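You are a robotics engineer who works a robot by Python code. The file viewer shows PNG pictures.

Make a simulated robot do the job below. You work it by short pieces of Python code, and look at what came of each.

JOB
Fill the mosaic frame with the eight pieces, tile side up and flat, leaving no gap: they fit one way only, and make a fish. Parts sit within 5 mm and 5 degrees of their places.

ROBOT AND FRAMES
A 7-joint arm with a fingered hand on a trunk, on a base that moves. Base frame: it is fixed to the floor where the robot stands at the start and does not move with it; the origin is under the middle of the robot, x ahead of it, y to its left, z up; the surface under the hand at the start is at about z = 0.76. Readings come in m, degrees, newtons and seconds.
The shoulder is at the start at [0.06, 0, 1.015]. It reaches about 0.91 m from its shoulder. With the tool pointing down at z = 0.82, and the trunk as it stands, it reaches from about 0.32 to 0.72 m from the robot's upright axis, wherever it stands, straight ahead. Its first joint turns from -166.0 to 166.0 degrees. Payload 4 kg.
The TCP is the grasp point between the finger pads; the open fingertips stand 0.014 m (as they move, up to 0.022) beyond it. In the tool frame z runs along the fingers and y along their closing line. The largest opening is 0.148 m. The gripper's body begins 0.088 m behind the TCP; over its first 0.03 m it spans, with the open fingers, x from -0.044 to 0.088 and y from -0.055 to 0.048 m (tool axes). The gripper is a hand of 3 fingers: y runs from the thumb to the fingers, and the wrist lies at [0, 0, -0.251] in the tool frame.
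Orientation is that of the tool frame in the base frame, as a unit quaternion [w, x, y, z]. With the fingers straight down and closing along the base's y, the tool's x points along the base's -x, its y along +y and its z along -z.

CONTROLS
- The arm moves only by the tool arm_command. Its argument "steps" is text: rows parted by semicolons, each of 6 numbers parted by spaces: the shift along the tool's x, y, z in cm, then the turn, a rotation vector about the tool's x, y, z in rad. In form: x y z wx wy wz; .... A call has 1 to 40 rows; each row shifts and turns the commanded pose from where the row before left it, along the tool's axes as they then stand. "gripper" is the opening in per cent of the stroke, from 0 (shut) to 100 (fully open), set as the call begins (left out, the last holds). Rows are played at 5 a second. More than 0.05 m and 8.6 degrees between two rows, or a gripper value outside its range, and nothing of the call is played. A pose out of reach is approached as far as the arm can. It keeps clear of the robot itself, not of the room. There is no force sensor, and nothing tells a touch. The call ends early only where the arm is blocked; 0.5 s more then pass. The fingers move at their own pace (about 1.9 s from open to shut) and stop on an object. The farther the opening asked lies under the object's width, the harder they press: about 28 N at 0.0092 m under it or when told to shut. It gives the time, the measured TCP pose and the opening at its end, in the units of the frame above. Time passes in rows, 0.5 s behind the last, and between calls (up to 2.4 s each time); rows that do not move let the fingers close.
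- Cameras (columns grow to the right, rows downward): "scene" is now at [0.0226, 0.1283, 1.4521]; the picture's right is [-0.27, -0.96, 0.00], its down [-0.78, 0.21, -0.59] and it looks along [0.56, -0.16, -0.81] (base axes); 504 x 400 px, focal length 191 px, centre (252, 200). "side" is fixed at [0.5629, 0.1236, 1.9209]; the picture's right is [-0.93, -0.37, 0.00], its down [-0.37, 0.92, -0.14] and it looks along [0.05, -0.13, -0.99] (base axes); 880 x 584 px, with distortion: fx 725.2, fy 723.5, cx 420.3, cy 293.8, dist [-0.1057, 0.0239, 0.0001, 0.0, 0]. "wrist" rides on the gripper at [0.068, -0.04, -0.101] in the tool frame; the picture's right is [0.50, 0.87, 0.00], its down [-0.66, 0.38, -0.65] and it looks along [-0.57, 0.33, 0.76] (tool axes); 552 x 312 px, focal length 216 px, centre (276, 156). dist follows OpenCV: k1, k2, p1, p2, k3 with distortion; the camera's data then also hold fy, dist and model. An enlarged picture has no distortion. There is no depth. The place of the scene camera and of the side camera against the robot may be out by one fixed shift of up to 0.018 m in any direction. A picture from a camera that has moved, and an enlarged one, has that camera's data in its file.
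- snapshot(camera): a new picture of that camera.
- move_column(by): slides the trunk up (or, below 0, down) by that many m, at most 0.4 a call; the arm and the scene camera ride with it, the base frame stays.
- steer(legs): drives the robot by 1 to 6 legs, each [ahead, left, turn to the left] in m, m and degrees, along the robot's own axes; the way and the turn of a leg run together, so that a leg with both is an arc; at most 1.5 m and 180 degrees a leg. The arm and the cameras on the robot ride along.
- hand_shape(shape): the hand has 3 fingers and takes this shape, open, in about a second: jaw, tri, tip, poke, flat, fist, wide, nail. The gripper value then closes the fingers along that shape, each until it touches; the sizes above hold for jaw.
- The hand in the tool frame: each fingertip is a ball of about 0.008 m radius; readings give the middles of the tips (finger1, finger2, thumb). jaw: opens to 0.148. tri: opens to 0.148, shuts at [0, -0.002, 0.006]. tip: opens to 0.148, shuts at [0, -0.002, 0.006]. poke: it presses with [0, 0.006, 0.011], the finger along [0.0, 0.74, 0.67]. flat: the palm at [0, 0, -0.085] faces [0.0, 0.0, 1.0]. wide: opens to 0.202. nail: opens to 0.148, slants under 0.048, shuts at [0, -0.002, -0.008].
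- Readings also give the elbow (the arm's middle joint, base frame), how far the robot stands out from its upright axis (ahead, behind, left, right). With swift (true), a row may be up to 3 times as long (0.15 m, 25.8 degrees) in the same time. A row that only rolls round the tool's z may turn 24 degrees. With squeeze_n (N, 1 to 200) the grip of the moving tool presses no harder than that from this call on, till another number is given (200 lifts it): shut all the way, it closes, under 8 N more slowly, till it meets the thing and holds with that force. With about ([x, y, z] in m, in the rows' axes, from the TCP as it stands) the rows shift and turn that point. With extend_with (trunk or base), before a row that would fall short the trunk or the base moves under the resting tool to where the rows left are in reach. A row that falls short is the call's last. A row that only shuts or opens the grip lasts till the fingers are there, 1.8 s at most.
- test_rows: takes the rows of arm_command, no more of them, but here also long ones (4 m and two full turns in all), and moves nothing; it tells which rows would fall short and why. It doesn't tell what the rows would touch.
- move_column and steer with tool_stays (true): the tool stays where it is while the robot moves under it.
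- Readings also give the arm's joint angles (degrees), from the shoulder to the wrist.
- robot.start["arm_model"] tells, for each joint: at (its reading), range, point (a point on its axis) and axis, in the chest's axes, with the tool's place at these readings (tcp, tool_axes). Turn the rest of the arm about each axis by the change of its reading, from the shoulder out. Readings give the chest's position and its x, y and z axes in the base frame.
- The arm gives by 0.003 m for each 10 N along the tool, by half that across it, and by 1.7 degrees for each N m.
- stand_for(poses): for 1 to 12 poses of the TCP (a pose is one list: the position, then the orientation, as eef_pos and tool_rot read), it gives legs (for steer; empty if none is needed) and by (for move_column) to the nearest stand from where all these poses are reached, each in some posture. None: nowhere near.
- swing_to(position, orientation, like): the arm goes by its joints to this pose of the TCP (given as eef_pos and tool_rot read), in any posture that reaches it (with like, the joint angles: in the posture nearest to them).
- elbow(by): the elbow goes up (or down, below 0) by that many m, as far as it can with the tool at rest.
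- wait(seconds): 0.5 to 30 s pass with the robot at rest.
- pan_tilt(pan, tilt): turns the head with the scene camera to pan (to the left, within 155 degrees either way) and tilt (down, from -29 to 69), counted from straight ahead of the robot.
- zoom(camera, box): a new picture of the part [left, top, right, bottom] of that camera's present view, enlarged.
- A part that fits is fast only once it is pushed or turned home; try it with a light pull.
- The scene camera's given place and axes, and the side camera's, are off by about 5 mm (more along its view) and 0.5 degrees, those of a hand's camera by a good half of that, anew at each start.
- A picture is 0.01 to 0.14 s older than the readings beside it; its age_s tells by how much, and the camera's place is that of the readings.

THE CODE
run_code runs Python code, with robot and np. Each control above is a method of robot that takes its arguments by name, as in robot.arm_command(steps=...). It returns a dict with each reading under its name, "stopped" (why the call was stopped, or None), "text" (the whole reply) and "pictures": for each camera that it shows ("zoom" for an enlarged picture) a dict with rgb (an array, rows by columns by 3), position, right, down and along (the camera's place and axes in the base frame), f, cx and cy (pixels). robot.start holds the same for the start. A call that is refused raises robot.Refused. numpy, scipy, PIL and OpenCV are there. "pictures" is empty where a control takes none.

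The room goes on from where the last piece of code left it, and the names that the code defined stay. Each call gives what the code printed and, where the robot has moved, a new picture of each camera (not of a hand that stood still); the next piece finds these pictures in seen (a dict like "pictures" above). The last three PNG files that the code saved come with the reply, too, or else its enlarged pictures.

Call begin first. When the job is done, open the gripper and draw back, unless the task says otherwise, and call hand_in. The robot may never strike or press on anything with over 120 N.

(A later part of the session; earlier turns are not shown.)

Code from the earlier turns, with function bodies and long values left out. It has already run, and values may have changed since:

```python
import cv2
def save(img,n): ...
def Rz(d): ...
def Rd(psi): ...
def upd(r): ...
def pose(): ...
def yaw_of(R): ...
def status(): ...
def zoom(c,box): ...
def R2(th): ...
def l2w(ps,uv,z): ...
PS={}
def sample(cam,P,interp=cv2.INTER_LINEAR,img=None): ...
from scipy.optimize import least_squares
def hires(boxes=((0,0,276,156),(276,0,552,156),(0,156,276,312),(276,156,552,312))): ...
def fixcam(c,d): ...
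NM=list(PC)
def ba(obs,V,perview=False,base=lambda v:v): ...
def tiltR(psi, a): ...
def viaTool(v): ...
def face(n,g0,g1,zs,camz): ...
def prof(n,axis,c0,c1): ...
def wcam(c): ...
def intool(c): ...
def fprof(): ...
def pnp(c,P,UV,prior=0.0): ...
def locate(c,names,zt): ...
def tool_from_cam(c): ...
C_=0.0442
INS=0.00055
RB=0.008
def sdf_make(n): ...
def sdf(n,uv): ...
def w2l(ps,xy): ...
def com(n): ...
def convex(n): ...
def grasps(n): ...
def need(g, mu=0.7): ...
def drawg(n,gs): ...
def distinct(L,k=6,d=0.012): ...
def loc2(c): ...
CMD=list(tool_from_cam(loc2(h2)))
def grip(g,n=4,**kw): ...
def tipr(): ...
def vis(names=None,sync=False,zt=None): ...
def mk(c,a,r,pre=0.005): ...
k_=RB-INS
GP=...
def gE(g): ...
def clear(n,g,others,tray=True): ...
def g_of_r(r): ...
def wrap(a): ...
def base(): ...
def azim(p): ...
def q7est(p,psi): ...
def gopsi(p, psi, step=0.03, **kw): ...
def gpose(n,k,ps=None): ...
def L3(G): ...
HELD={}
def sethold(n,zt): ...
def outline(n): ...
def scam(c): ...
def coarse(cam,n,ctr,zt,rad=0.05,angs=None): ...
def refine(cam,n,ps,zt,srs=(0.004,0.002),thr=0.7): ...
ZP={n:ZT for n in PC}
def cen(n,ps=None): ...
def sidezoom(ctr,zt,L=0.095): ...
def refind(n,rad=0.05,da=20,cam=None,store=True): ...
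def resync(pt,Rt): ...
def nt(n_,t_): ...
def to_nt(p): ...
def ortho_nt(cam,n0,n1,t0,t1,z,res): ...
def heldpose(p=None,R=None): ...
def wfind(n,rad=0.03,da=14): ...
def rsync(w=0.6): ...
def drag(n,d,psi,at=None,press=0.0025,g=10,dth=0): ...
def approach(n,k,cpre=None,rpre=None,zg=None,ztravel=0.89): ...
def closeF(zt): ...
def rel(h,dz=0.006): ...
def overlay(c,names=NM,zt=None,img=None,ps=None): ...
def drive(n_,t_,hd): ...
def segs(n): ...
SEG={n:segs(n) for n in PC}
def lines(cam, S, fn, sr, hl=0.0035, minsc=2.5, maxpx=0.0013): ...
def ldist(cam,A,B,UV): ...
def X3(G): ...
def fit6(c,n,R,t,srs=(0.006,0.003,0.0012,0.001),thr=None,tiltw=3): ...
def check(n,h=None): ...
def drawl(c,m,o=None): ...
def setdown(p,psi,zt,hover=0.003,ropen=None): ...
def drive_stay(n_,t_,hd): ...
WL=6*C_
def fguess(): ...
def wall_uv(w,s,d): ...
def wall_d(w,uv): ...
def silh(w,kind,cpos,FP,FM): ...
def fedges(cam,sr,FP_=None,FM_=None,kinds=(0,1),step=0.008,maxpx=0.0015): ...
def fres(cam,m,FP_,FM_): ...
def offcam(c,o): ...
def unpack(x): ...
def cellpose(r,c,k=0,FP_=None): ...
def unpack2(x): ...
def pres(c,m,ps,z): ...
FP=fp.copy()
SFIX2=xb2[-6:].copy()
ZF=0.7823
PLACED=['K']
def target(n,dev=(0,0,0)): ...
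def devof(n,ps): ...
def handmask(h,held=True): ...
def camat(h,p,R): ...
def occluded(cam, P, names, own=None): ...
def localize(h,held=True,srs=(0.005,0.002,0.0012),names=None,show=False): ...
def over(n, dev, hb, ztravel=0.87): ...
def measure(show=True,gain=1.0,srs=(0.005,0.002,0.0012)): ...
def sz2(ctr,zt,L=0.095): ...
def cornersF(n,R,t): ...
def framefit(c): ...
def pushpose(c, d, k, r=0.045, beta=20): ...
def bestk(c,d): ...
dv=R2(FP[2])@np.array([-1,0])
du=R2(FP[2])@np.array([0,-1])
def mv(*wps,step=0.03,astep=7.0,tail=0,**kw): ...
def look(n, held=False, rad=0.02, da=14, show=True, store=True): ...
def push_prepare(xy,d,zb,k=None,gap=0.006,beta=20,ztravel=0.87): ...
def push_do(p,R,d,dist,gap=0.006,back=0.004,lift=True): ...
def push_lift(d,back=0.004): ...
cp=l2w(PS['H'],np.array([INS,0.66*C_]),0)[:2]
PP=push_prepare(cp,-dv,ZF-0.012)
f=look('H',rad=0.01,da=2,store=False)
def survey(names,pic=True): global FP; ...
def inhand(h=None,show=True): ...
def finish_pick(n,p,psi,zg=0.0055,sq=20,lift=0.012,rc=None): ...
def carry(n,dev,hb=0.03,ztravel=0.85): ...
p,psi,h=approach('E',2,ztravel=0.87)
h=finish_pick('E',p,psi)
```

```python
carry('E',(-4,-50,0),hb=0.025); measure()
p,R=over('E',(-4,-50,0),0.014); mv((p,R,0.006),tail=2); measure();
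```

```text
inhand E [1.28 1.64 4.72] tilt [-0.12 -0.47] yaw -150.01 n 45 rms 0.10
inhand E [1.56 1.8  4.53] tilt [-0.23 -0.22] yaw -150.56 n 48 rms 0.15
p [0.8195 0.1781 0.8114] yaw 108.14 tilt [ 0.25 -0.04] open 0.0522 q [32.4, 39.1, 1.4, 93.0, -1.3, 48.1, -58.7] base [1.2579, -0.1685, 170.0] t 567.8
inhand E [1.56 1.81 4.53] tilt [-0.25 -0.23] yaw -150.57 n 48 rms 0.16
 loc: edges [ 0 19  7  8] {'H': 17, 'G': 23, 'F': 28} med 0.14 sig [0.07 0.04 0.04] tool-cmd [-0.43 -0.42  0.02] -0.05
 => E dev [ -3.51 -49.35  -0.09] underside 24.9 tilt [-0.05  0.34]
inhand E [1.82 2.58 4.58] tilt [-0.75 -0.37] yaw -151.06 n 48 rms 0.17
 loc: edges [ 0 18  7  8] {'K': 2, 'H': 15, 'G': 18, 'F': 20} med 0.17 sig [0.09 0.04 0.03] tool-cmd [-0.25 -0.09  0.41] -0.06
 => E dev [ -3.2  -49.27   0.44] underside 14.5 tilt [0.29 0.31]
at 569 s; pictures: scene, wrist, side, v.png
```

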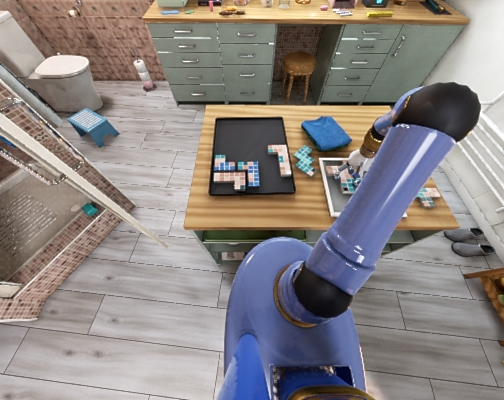

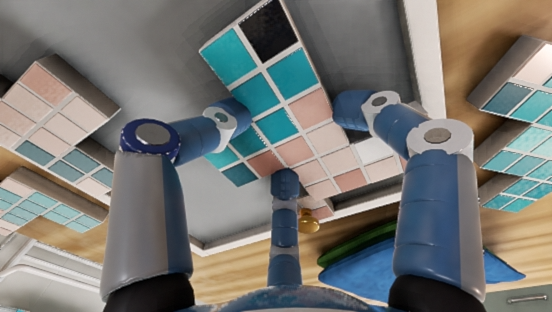

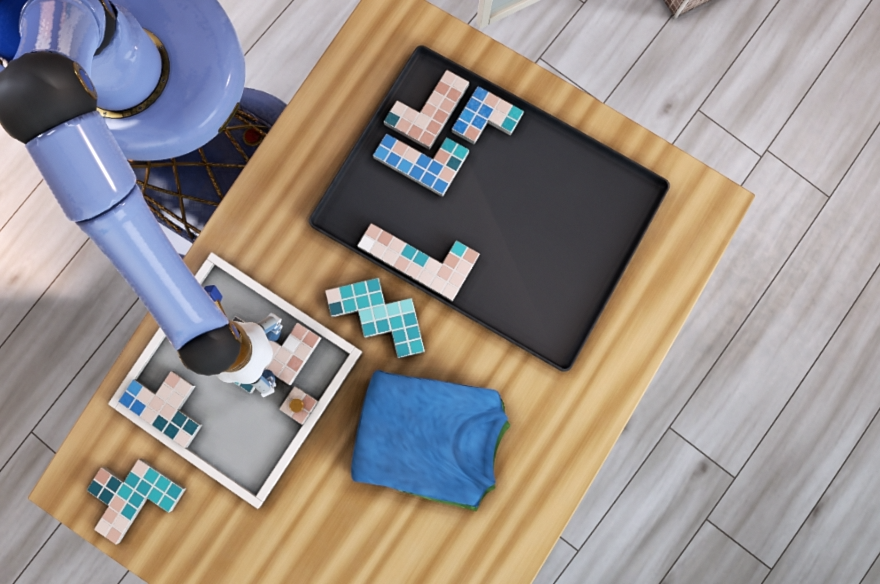

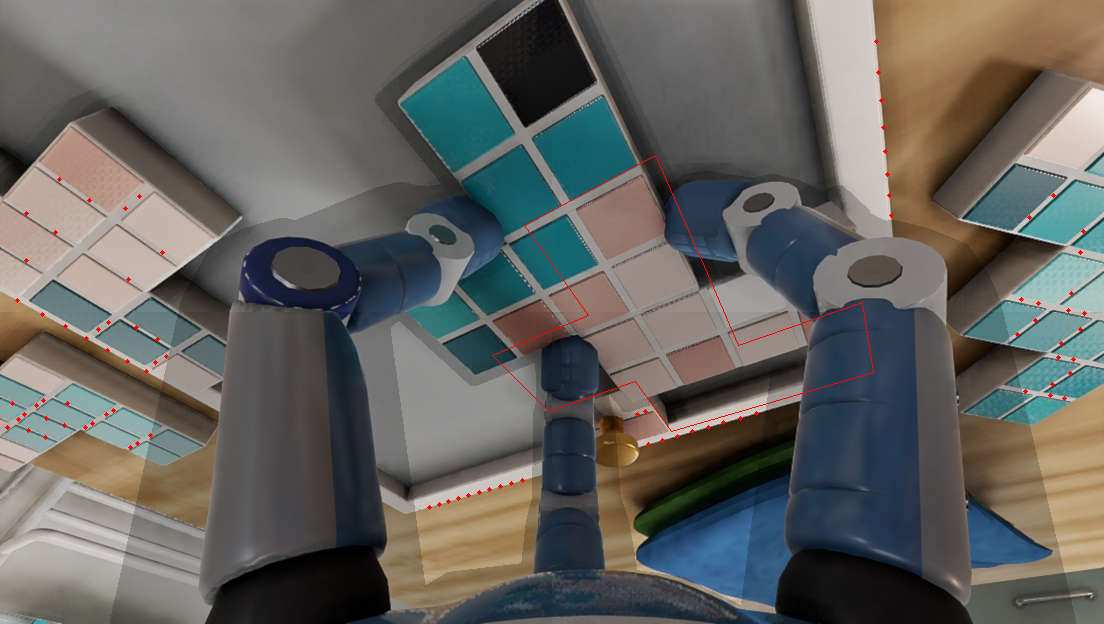

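```python
def stepto(n,dev,hb,step=0.004,gain=0.8,tail=2,show=True):
    p,R=over(n,dev,hb); mv((p,R,step),tail=tail); return measure(show=show,gain=gain,srs=(0.003,0.0012))
stepto('E',(-3,-50,0),0.004)
stepto('E',(0,-50,0),0.003)
stepto('E',(0,-46,0),0.003)
```

```text
inhand E [1.78 2.61 4.58] tilt [-0.72 -0.39] yaw -150.98 n 48 rms 0.16
 loc: edges [ 0 14  7  7] {'K': 2, 'H': 15, 'G': 17, 'F': 12} med 0.19 sig [0.1  0.05 0.04] tool-cmd [ 0.44 -0.04 -0.31] -0.07
 => E dev [ -3.11 -50.38  -0.16] underside 3.6 tilt [-0.29 -0.17]
inhand E [1.78 2.61 4.58] tilt [-0.72 -0.37] yaw -150.97 n 48 rms 0.16
 loc: edges [ 0 15  6  7] {'K': 2, 'H': 17, 'G': 12, 'F': 16} med 0.16 sig [0.07 0.04 0.03] tool-cmd [-0.02  0.24 -0.44] 0.36
 => E dev [ -0.15 -50.01   0.36] underside 2.6 tilt [0.19 0.2 ]
inhand E [1.77 2.62 4.6 ] tilt [-0.71 -0.38] yaw -150.97 n 48 rms 0.16
 loc: edges [ 0 17  6  7] {'K': 2, 'H': 16, 'G': 16, 'F': 14} med 0.18 sig [0.09 0.04 0.04] tool-cmd [-0.19  0.55 -0.13] -0.18
 => E dev [ -0.53 -45.65  -0.18] underside 2.9 tilt [0.15 0.15]
at 572 s; pictures: scene, wrist, side, v.png
```

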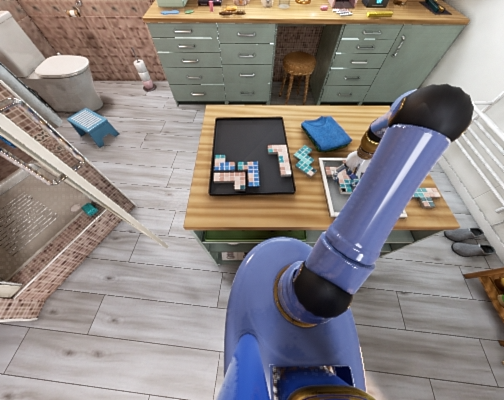

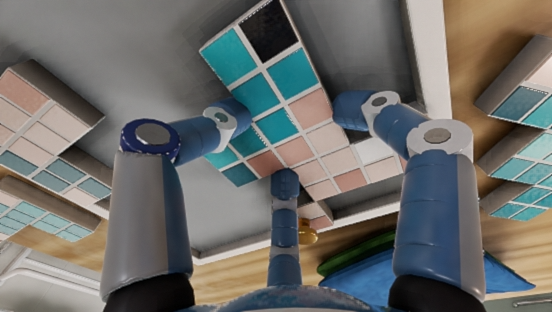

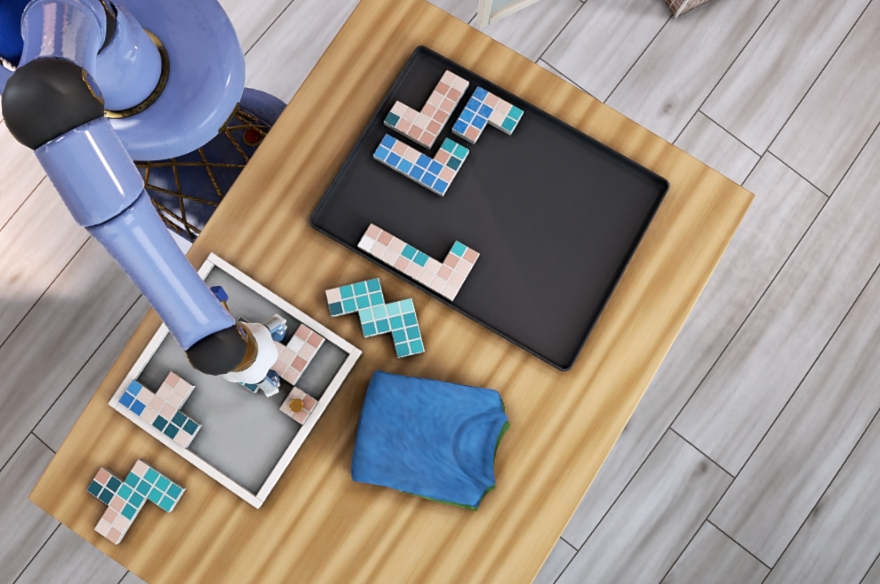

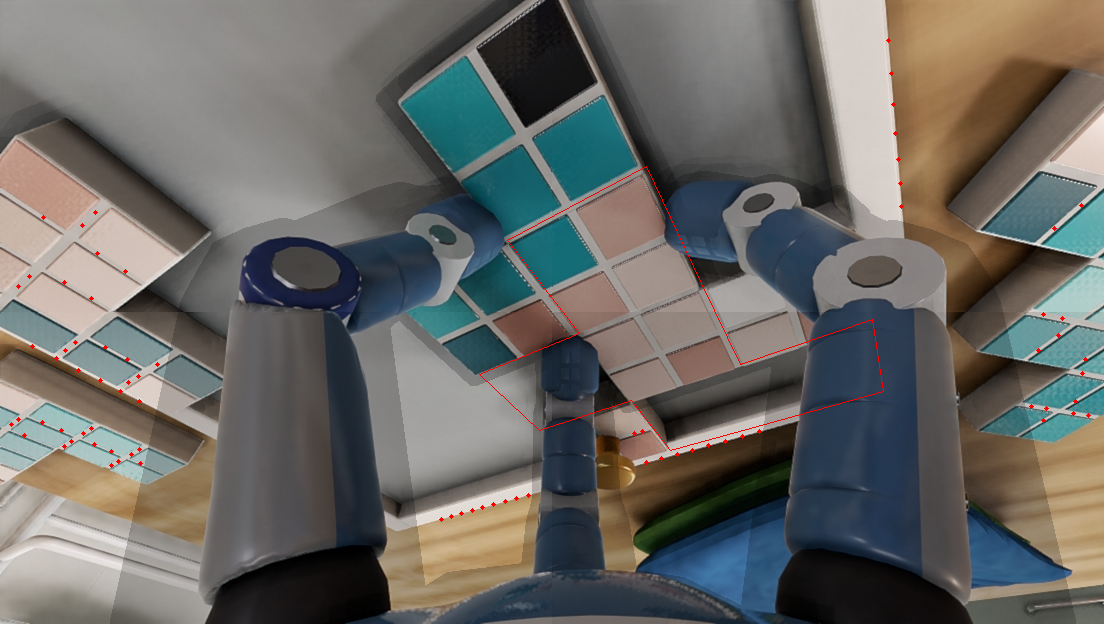

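```python
stepto('E',(0.2,-41,0),0.003)
ps,hb,tl=stepto('E',(0.2,-37,0),0.001)
def release(n,ropen=None,dz=0.001):
    grip(g_of_r(ropen or GP[n]['r']+0.001),4); print(tipr()); h=hires(); ps,z,tl=rel(h,dz); HELD['z']=0
    p,R=localize(h,show=True); ps,z,tl=heldpose(p,R); print(' released',n,devof(n,ps).round(2),'height %.1f'%((z-ZF)*1000),tl.round(2)); PS[n]=ps; ZP[n]=ZF; CMD[0]=p
    return ps,z-ZF,tl
def clearup(z=0.86): mv((CMD[0]+[0,0,0.015],None,0.005),(np.r_[CMD[0][:2],z],None))
release('E'); clearup()
cp=l2w(PS['E'],np.array([3*C_-INS,1.5*C_]),0)[:2]; print(w2l(FP,cp)*1000)
PP=push_prepare(cp,dv,ZF-0.012); f=look('E',rad=0.01,da=2,store=False)
```

```text
inhand E [1.71 2.73 4.56] tilt [-0.75 -0.29] yaw -150.78 n 48 rms 0.14
 loc: edges [ 0 19  7  8] {'K': 2, 'H': 15, 'G': 9, 'F': 15} med 0.16 sig [0.08 0.04 0.04] tool-cmd [ 0.26 -0.36  0.29] -0.15
 => E dev [  0.42 -41.12  -0.34] underside 3.2 tilt [-0.11 -0.32]
inhand E [1.71 2.71 4.56] tilt [-0.78 -0.27] yaw -150.75 n 48 rms 0.16
 loc: edges [ 0 19  7  7] {'K': 2, 'H': 15, 'G': 13, 'F': 15} med 0.15 sig [0.07 0.04 0.04] tool-cmd [ 0.14 -0.41  0.83] 0.14
 => E dev [  0.6  -37.27   0.12] underside 1.8 tilt [-0.09  0.18]
(array([41.8, 40.8, 41.2]), array([4.8, 6.5, 6.2]))
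released: grip centre [1.83 2.78 6.05] tilt [-0.29 -0.34] yaw -150.43 48 0.14
 loc: edges [ 0 18  6  7] {'K': 2, 'H': 15, 'G': 8, 'F': 14} med 0.16 sig [0.06 0.04 0.04] tool-cmd [-0.07 -0.13 -0.18] 0.03
 released E [  0.74 -37.13  -0.19] height 0.0 [ 0.19 -0.26]
[199.89498106  96.02091956]
finger 2 psi 79
(array([45.1, 44.8, 45.9]), array([5.9, 5.5, 6. ]))
 loc: edges [10 14  0 23] {'K': 8, 'H': 1, 'F': 20} med 0.08 sig [0.13 0.05 0.08] tool-cmd [-0.43 -1.32 -0.47] 0.15
E dev [  0.79 -37.16  -0.25] z 782.6 tilt [0.04 0.02] 46
at 581 s; pictures: scene, wrist, side, v.png
```

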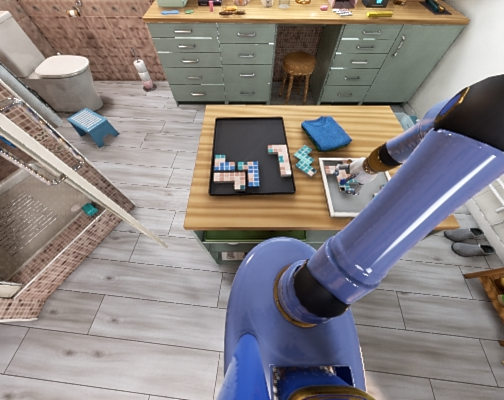

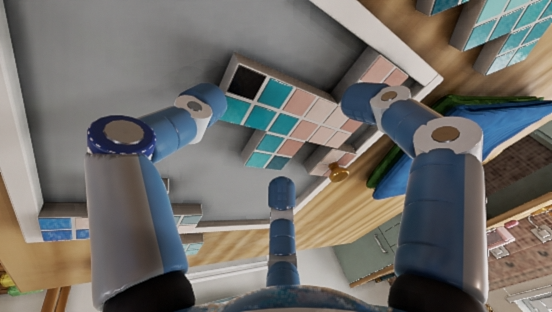

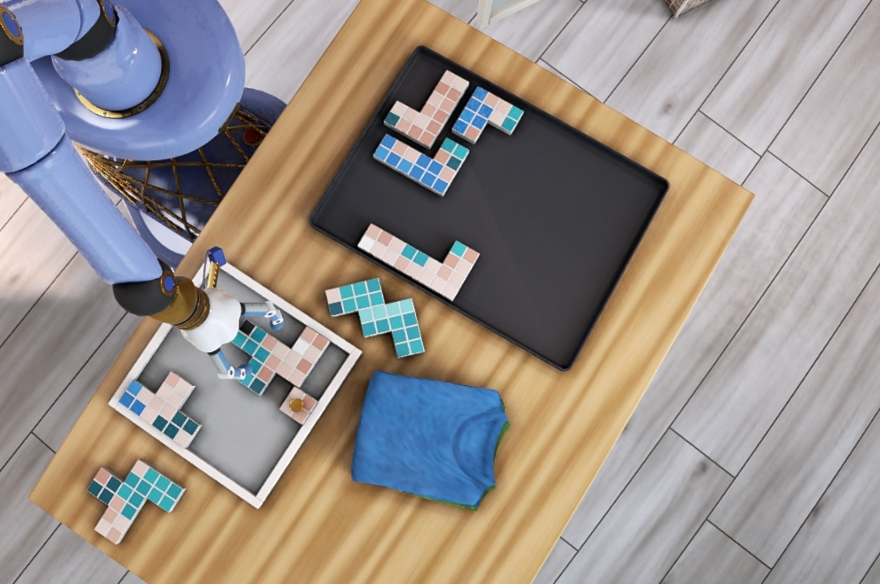

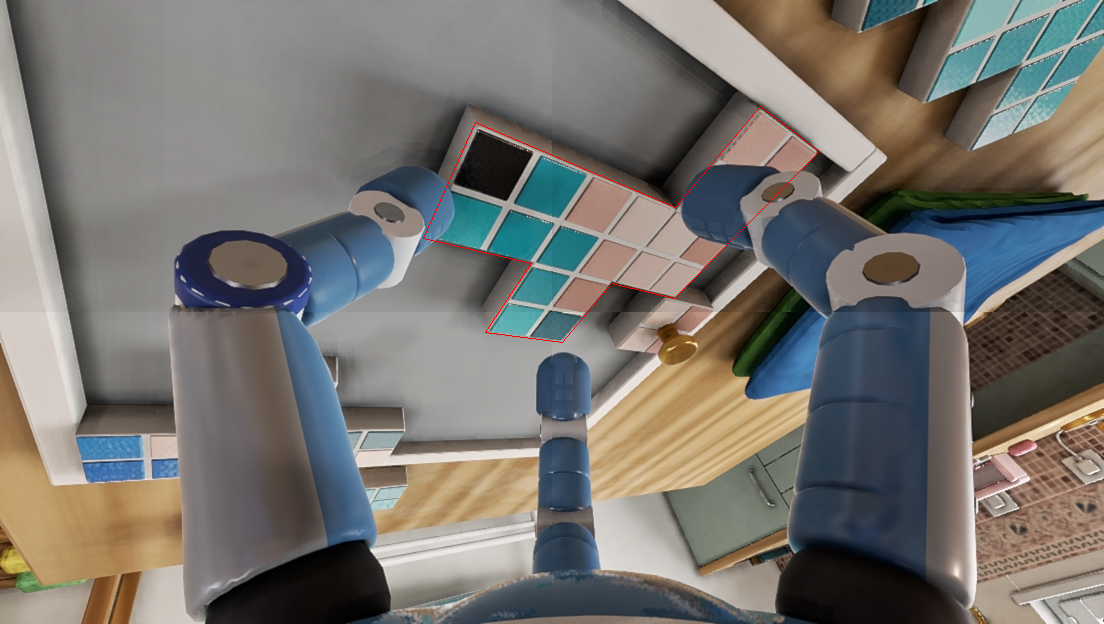

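```python
push_do(*PP,0.020,lift=False); PS['E']=target('E',(0.7,-16.5,0)); f=look('E',rad=0.008,da=4)
d=devof('E',PS['E']); mv((CMD[0]+np.r_[dv,0]*(0.4-d[1])/1000,None,0.003),tail=2); PS['E']=target('E'); f=look('E',rad=0.008,da=4)
push_lift(dv)
gopsi(np.r_[nt(0.85,-0.02),0.88],90); rsync(); survey(['H','E']);
```

```text
down [0.9 0.1 1. ]
end [ 0.6  0.4 -0. ] (array([45.1, 44.8, 45.9]), array([5.9, 5.5, 6. ]))
 loc: edges [ 0 12  0 21] {'K': 8, 'H': 5, 'F': 11} med 0.09 sig [0.12 0.03 0.06] tool-cmd [ 0.99 -0.08 -0.84] 0.14
E dev [  0.75 -15.72  -0.27] z 782.7 tilt [-0.    0.07] 47
 loc: edges [ 0 12  0 18] {'K': 8, 'H': 5, 'F': 7} med 0.10 sig [0.15 0.04 0.07] tool-cmd [-0.01  0.07 -0.12] 0.1
E dev [ 0.56  0.63 -0.16] z 782.4 tilt [ 0.25 -0.08] 47
frame moved [-0.04 -0.03] -0.025 217
H dev [-0.7  -1.24  0.17] | free fit z 782.7 tilt [-0.1 -0.1] 36
E dev [ 0.38  0.82 -0.1 ] | free fit z 783.2 tilt [ 0.4 -0.1] 46
at 590 s; pictures: scene, wrist, side, v.png, o.png
```

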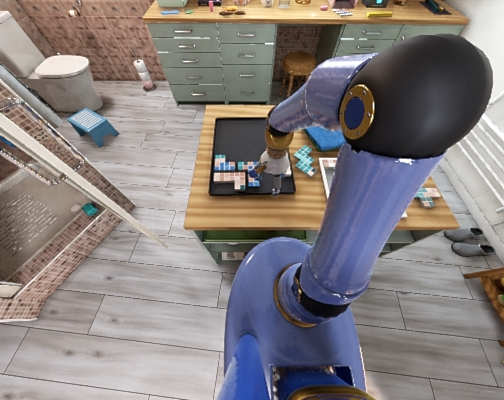

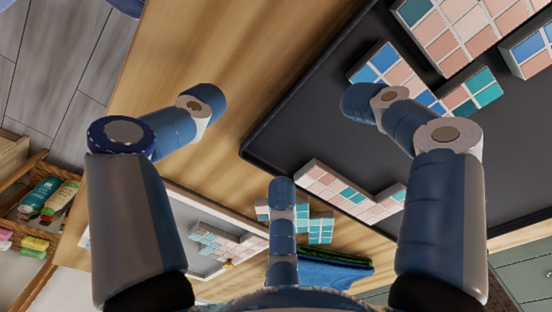

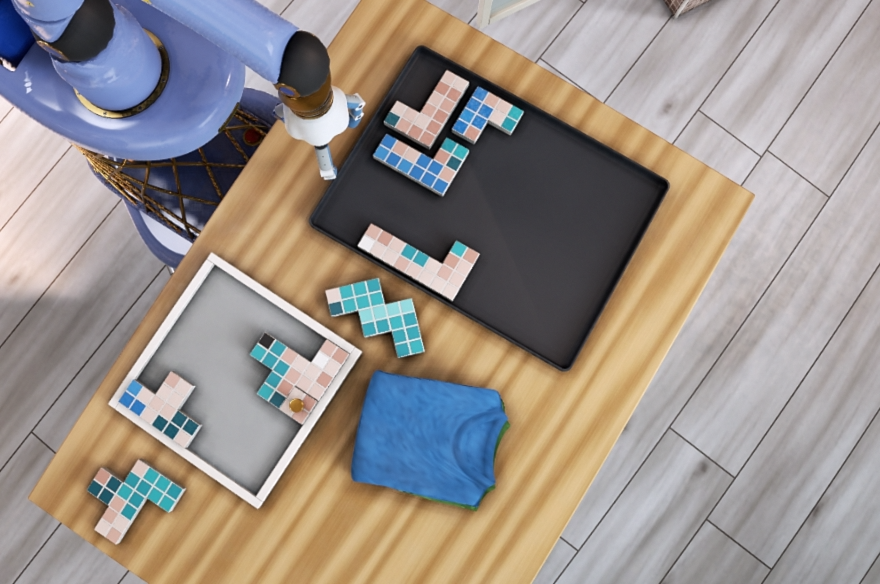

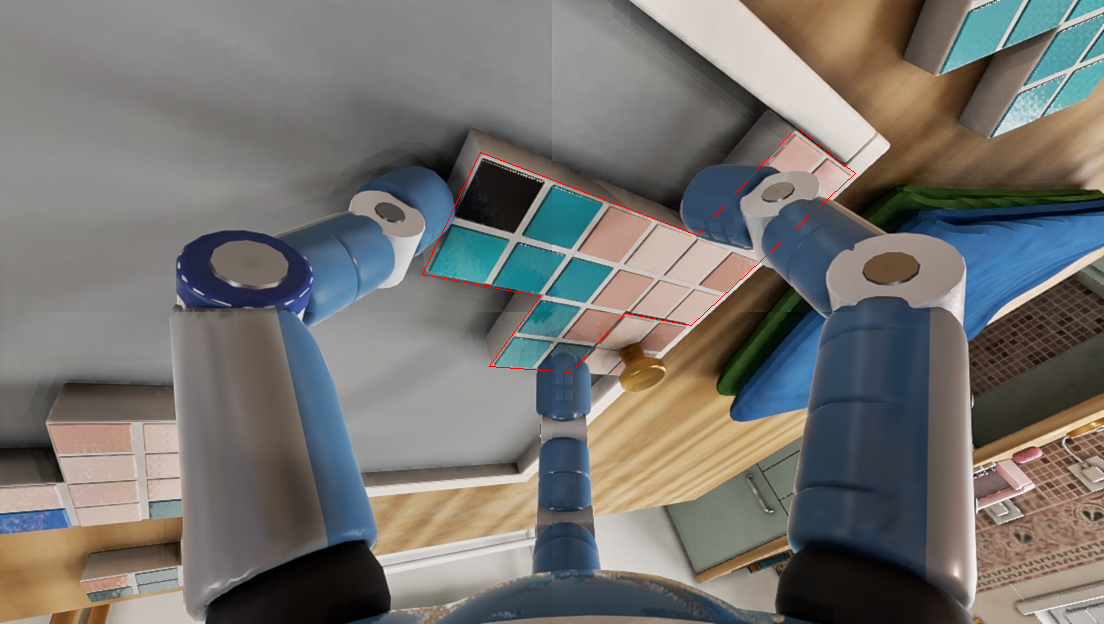

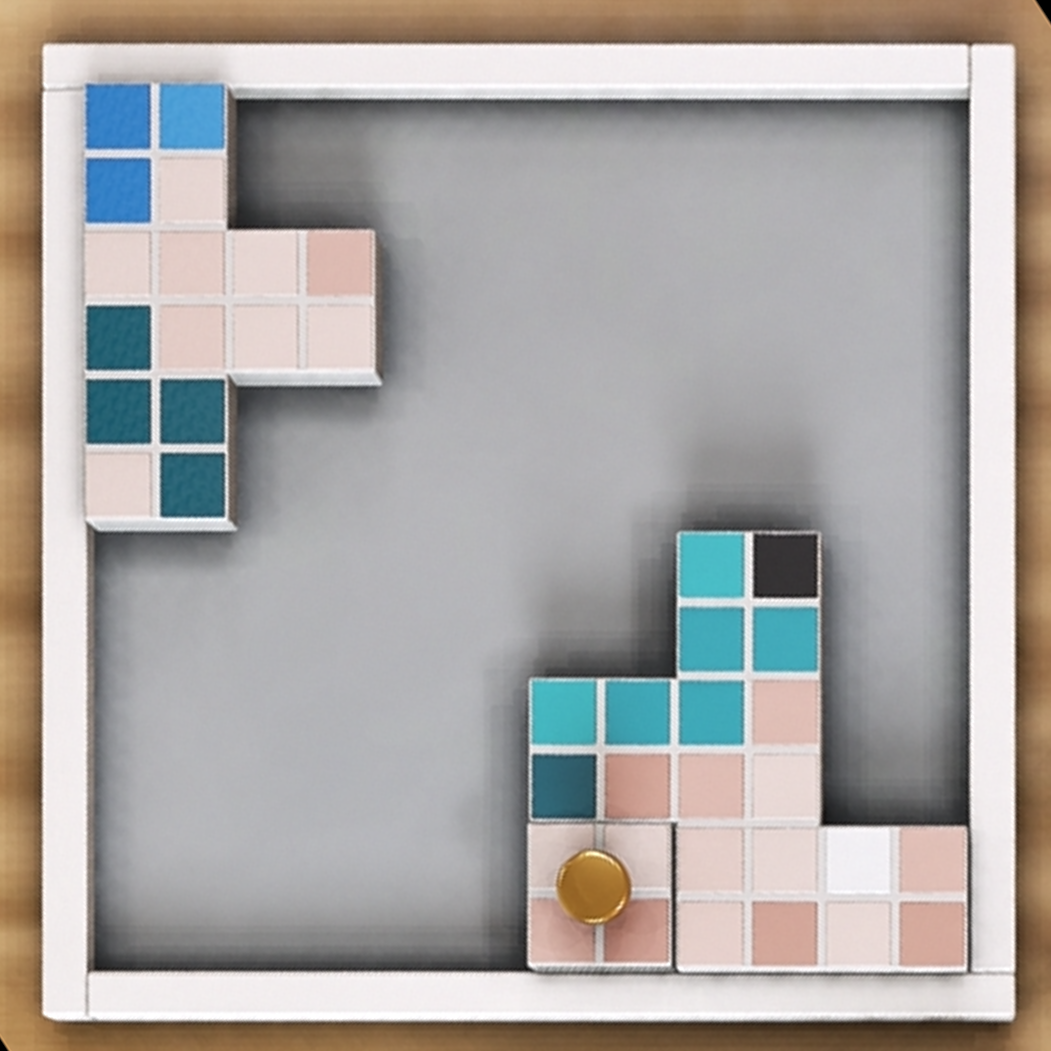

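```python
PLACED.append('E')
def pinchdrag(n,c,a,dl,k=None,rpre=0.040,rc=0.028,zg=0.004,dth=0):
    g0=GP[n]; GP[n]=mk(c,a,0.033,rpre-0.033)
    try:
        if k is None: k=min(range(3),key=lambda k:abs(q7est(*gpose(n,k))))
        p,psi,h=approach(n,k,ztravel=0.86); zt=ZP[n]
        mv((np.r_[p,zt+zg],Rd(psi),0.006),tail=1); pt,Rt,h=check(n); resync(pt,Rt); sethold(n,zt); inhand(h)
        if abs(HELD['z']-zg)>0.0025: raise RuntimeError('not down')
        grip(g_of_r(0.034),3,squeeze_n=15); grip(g_of_r(rc),4); print(tipr()); inhand()
        d=R2(PS[n][2])@np.array([-dl[1],-dl[0]])
        mv((CMD[0]+np.r_[d,0],Rz(dth)@CMD[1],0.004),tail=1,astep=2); print(tipr())
        grip(g_of_r(rpre-0.001),4); h=hires(); save(h['rgb'],'v2.png')
        PS[n]=heldpose()[0]; clearup()
    finally: GP[n]=g0
    grip(55,2); h=wfind(n,0.03,24); save(overlay(h),'v.png'); print(clear(n,GP[n],[m for m in NM if m not in PLACED]))
pinchdrag('A',[0.086,3.5*C_],0,[0.032,0])
```

```text
check A k 33 rms 0.10 tool-cmd [-0.33 -0.07 -0.18] yaw 0.31 tilt [-0.02 -0.01]
(array([40.4, 40.3, 40.6]), array([6. , 6. , 5.9])) [-2.5, 59.9, 6.3, 54.2, -6.0, 66.2, -23.9]
check A k 35 rms 0.14 tool-cmd [-0.64 -0.11 -0.31] yaw -0.11 tilt [-0.04 -0.2 ]
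inhand A [ 0.13 -0.64  3.69] tilt [0.17 0.11] yaw -60.11 n 35 rms 0.14
(array([19.8, 31. , 31.5]), array([2.9, 5.8, 6.2]))
inhand A [2.51 1.19 3.21] tilt [-0.01 -0.09] yaw -62.63 n 33 rms 0.08
(array([21. , 32.1, 31.5]), array([3.7, 5.1, 6.2]))
A score 0.47 nodes 4 rms 0.04 centre [634.4 -91.5] ang -7.96 moved [ 0.7 -1.4] -2.16
[('B', 45.4), ('rim', np.float64(16.1)), ('rim', np.float64(15.7))]
at 605 s; pictures: scene, wrist, side, v2.png, v.png
```

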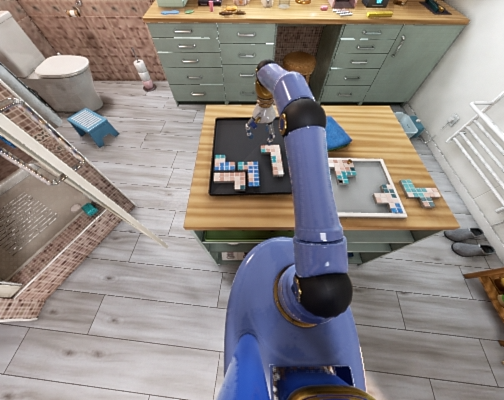

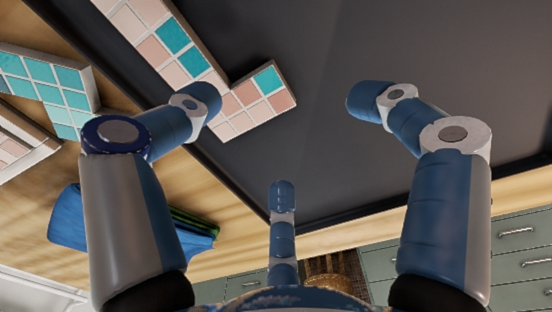

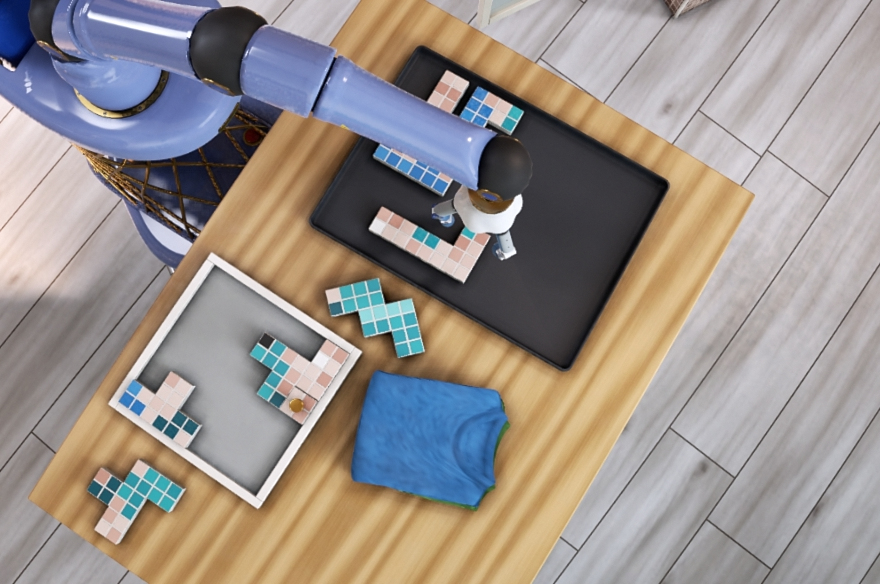

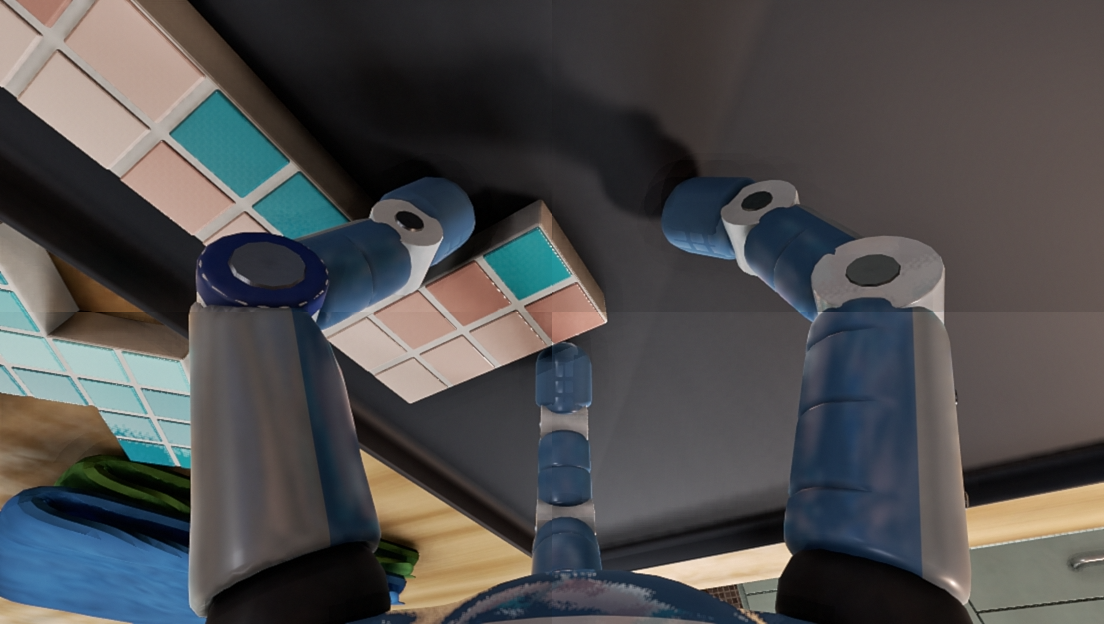

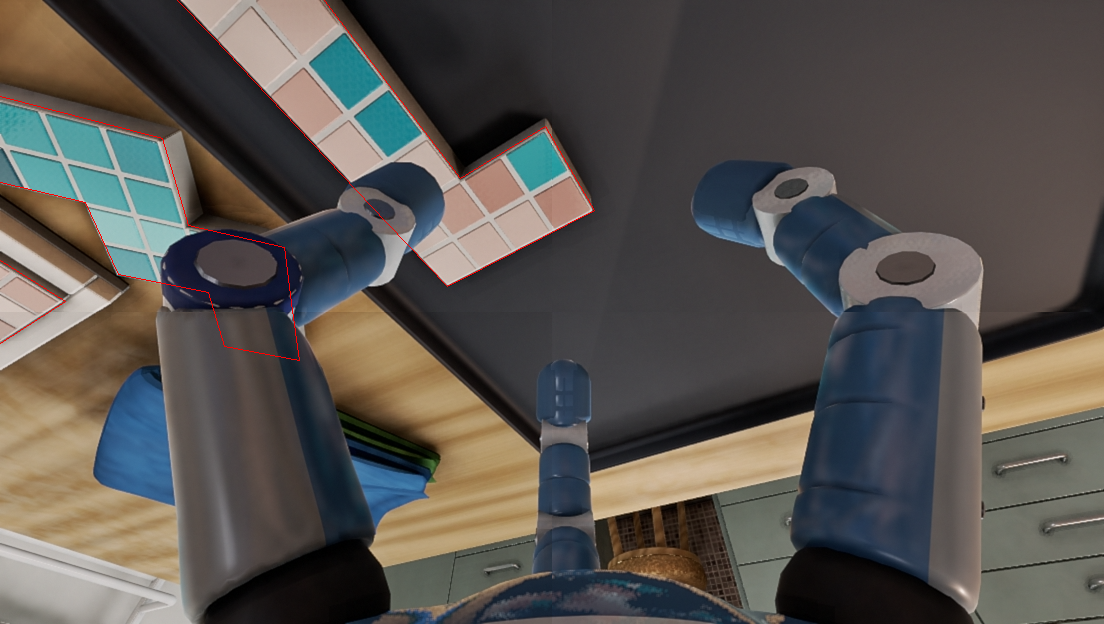

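```python
p,psi,h=approach('A',0,ztravel=0.86); h=finish_pick('A',p,psi,sq=16)
carry('A',(1,-14,0),hb=0.03); measure();
```

```text
check A k 32 rms 0.14 tool-cmd [-0.38  0.42 -0.55] yaw -0.02 tilt [-0.04 -0.28]
(array([44.7, 44.9, 45.6]), array([6.9, 5.4, 5.9])) [-11.9, 50.1, -17.3, 75.8, 15.9, 56.5, 79.6]
check A k 35 rms 0.15 tool-cmd [ 0.01 -0.23  0.08] yaw -0.01 tilt [-0.03 -0.23]
inhand A [0.04 0.25 5.58] tilt [ 0.   -0.23] yaw 179.99 n 35 rms 0.15
(array([22.3, 22. , 37.4]), array([1.9, 2. , 6.2]))
inhand A [-0.2  -0.01  7.45] tilt [0.08 2.05] yaw -179.93 n 35 rms 0.15
inhand A [ 0.04 -0.17  9.08] tilt [0.46 4.79] yaw 179.71 n 34 rms 0.16
Traceback (most recent call last):
  File "code69", line 2, in <module>
    p,psi,h=approach('A',0,ztravel=0.86); h=finish_pick('A',p,psi,sq=16)
                                            ~~~~~~~~~~~^^^^^^^^^^^^^^^^^
  File "code63", line 22, in finish_pick
    mv((CMD[0]+[0,0,lift],None,0.004),tail=1); inhand(); upd(robot.wait(seconds=4)); print(tipr()); h=inhand()
                                               ~~~~~~^^
  File "code63", line 10, in inhand
    if not ok: save(h['rgb'],'v.png'); raise RuntimeError('piece not seen in hand as expected %s'%(f,))
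                                       ^^^^^^^^^^^^^^^^^^^^^^^^^^^^^^^^^^^^^^^^^^^^^^^^^^^^^^^^^^^^^^^^
RuntimeError: piece not seen in hand as expected (array([[-0.99995771,  0.00446857,  0.00803778],
       [ 0.00512473,  0.99648966,  0.08355897],
       [-0.00763618,  0.08359662, -0.99647042]]), array([-0.09990204,  0.01254803,  0.00934267]), 34, np.float64(0.15715701643260327))
at 617 s; pictures: scene, wrist, side, v.png
```

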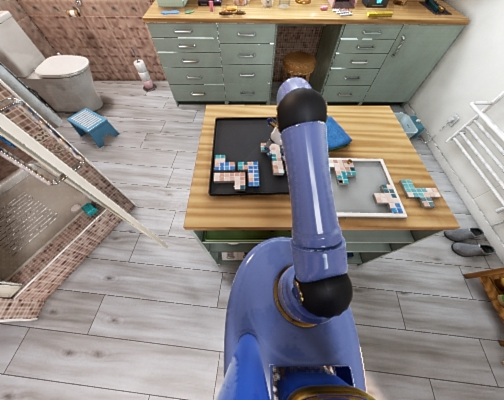

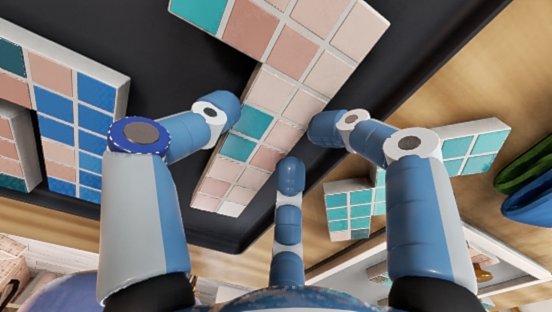

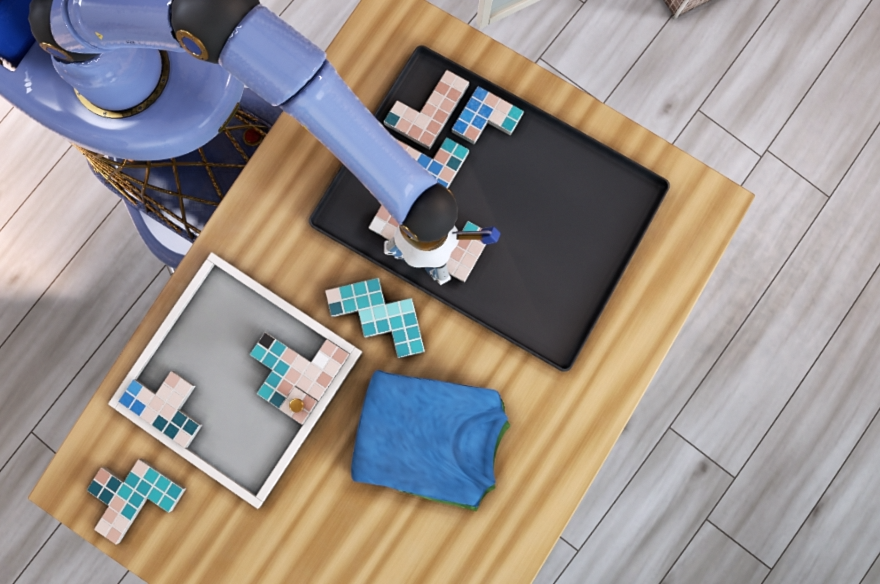

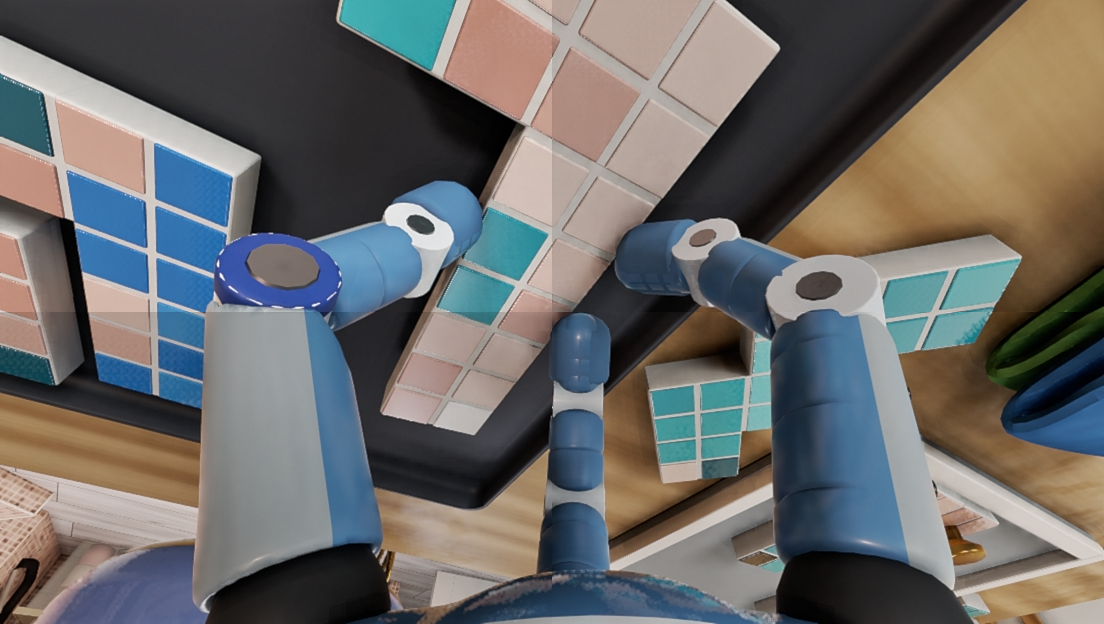

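```python
mv((CMD[0]-[0,0,0.009],None,0.003),tail=1); grip(g_of_r(0.045),4); print(tipr()); clearup()
grip(55,2); h=wfind('A',0.02,10)
q_=0.0355/np.sqrt(2)
GP['A']=mk([C_+k_-q_,3*C_-k_+q_],75,0.0355); GP['B']=mk([C_+k_-q_,2*C_-k_+q_],75,0.0355); GP['C']=mk([C_+k_-q_,C_-k_+q_],75,0.0355); GP['D']=mk([C_-k_+q_,C_+k_-q_],15,0.0355)
for n in 'ABCD':
    g=GP[n]; print(n,((sdf(n,g['c']+g['r']*gE(g))-RB)*1000).round(1),clear(n,g,'ABCD'))
    for k in range(3):
        p0,psi0=gpose(n,k); p1,psi1=gpose(n,k,target(n)); print('  ',k,'pick d %.2f q7 %.0f'%(np.linalg.norm(p0-base()[:2]),q7est(p0,psi0)),'place d %.2f psi %.0f q7 %.0f'%(np.linalg.norm(p1-base()[:2]),psi1,q7est(p1,psi1)))
save(overlay(h),'v.png')
```

```text
(array([45.8, 44.9, 46.1]), array([6.2, 5.7, 6.3]))
A score 0.47 nodes 4 rms 0.10 centre [635.5 -93.1] ang -7.59 moved [ 1.  -1.7] 0.38
A [ 0.3  0.3 -0.1] [('rim', np.float64(67.7)), ('rim', np.float64(13.8)), ('B', 56.1)]
   0 pick d 0.68 q7 165 place d 0.46 psi 94 q7 -40
   1 pick d 0.68 q7 -75 place d 0.46 psi -26 q7 80
   2 pick d 0.68 q7 45 place d 0.46 psi -146 q7 -160
B [ 0.4  0.3 -0.1] [('D', 58.7), ('A', 38.6), ('C', -6.9)]
   0 pick d 0.59 q7 177 place d 0.47 psi -176 q7 -142
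   1 pick d 0.59 q7 -63 place d 0.47 psi 64 q7 -22
   2 pick d 0.59 q7 57 place d 0.47 psi -56 q7 98
C [ 0.2  0.3 -0.1] [('D', -1.9), ('B', -10.2), ('rim', np.float64(33.6))]
   0 pick d 0.55 q7 -176 place d 0.72 psi -86 q7 130
   1 pick d 0.55 q7 -56 place d 0.72 psi 154 q7 -110
   2 pick d 0.55 q7 64 place d 0.72 psi 34 q7 10
D [ 0.2 -0.1  0.3] [('rim', np.float64(-15.9)), ('B', 39.3), ('C', -9.6)]
   0 pick d 0.64 q7 129 place d 0.50 psi -26 q7 63
   1 pick d 0.64 q7 -111 place d 0.50 psi -146 q7 -177
   2 pick d 0.64 q7 9 place d 0.50 psi 94 q7 -57
at 622 s; pictures: scene, wrist, side, v.png
```

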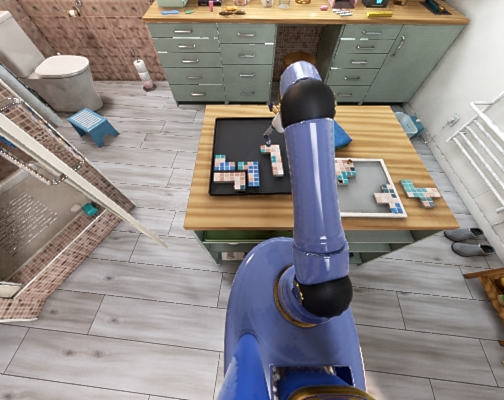

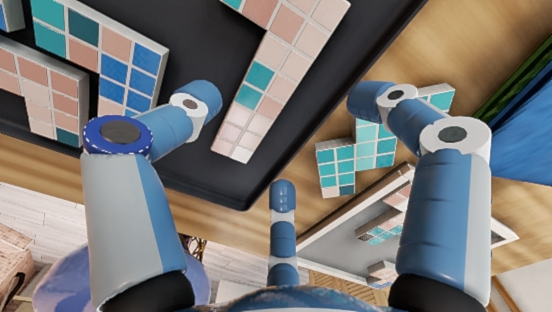

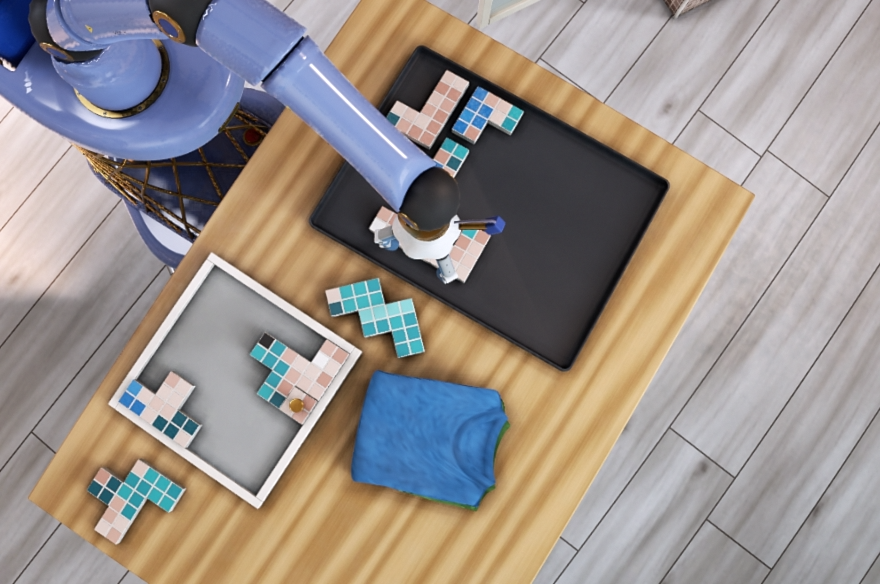

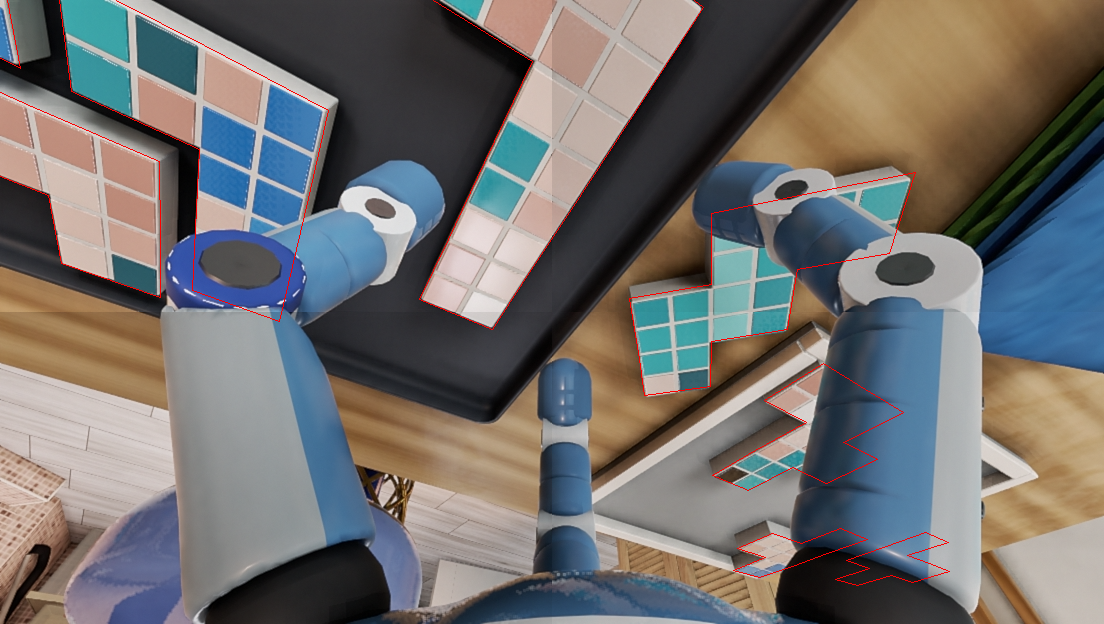

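```python
p,psi,h=approach('A',0,ztravel=0.86); h=finish_pick('A',p,psi,zg=0.005,sq=20,lift=0.008)
for i in range(3):
    upd(robot.wait(seconds=5)); h=inhand()
print(tipr()); save(h['rgb'],'v.png')
```

```text
check A k 42 rms 0.16 tool-cmd [ 1.2  -0.77 -0.62] yaw 0.16 tilt [ 0.26 -0.15]
(array([41.4, 40.8, 41.2]), array([6.3, 6. , 5.9])) [-17.0, 61.6, -30.8, 57.1, 29.2, 68.0, 151.9]
check A k 41 rms 0.12 tool-cmd [-0.24  0.71 -0.22] yaw 0.08 tilt [ 0.15 -0.05]
inhand A [-0.73  0.14  4.79] tilt [-0.06  0.14] yaw 105.08 n 42 rms 0.11
(array([30.3, 32.1, 32.1]), array([4.6, 4.3, 4.9]))
inhand A [-0.74  0.18  4.66] tilt [-0.2   0.27] yaw 104.58 n 36 rms 0.10
inhand A [-0.82  0.21  4.58] tilt [-0.18  0.27] yaw 105.09 n 38 rms 0.10
(array([31.2, 32.1, 30.9]), array([5. , 4.3, 5.1]))
inhand A [-0.86  0.66  4.48] tilt [-0.23  0.69] yaw 105.18 n 38 rms 0.10
inhand A [-0.82  0.73  4.49] tilt [-0.21  0.66] yaw 104.95 n 36 rms 0.09
inhand A [-0.73  0.79  4.34] tilt [-0.32  0.78] yaw 104.92 n 37 rms 0.13
inhand A [-0.81  0.82  4.48] tilt [-0.15  0.68] yaw 105.01 n 39 rms 0.08
(array([31.2, 32.2, 30.9]), array([5. , 5. , 5.1]))
at 651 s; pictures: scene, wrist, side, v.png
```

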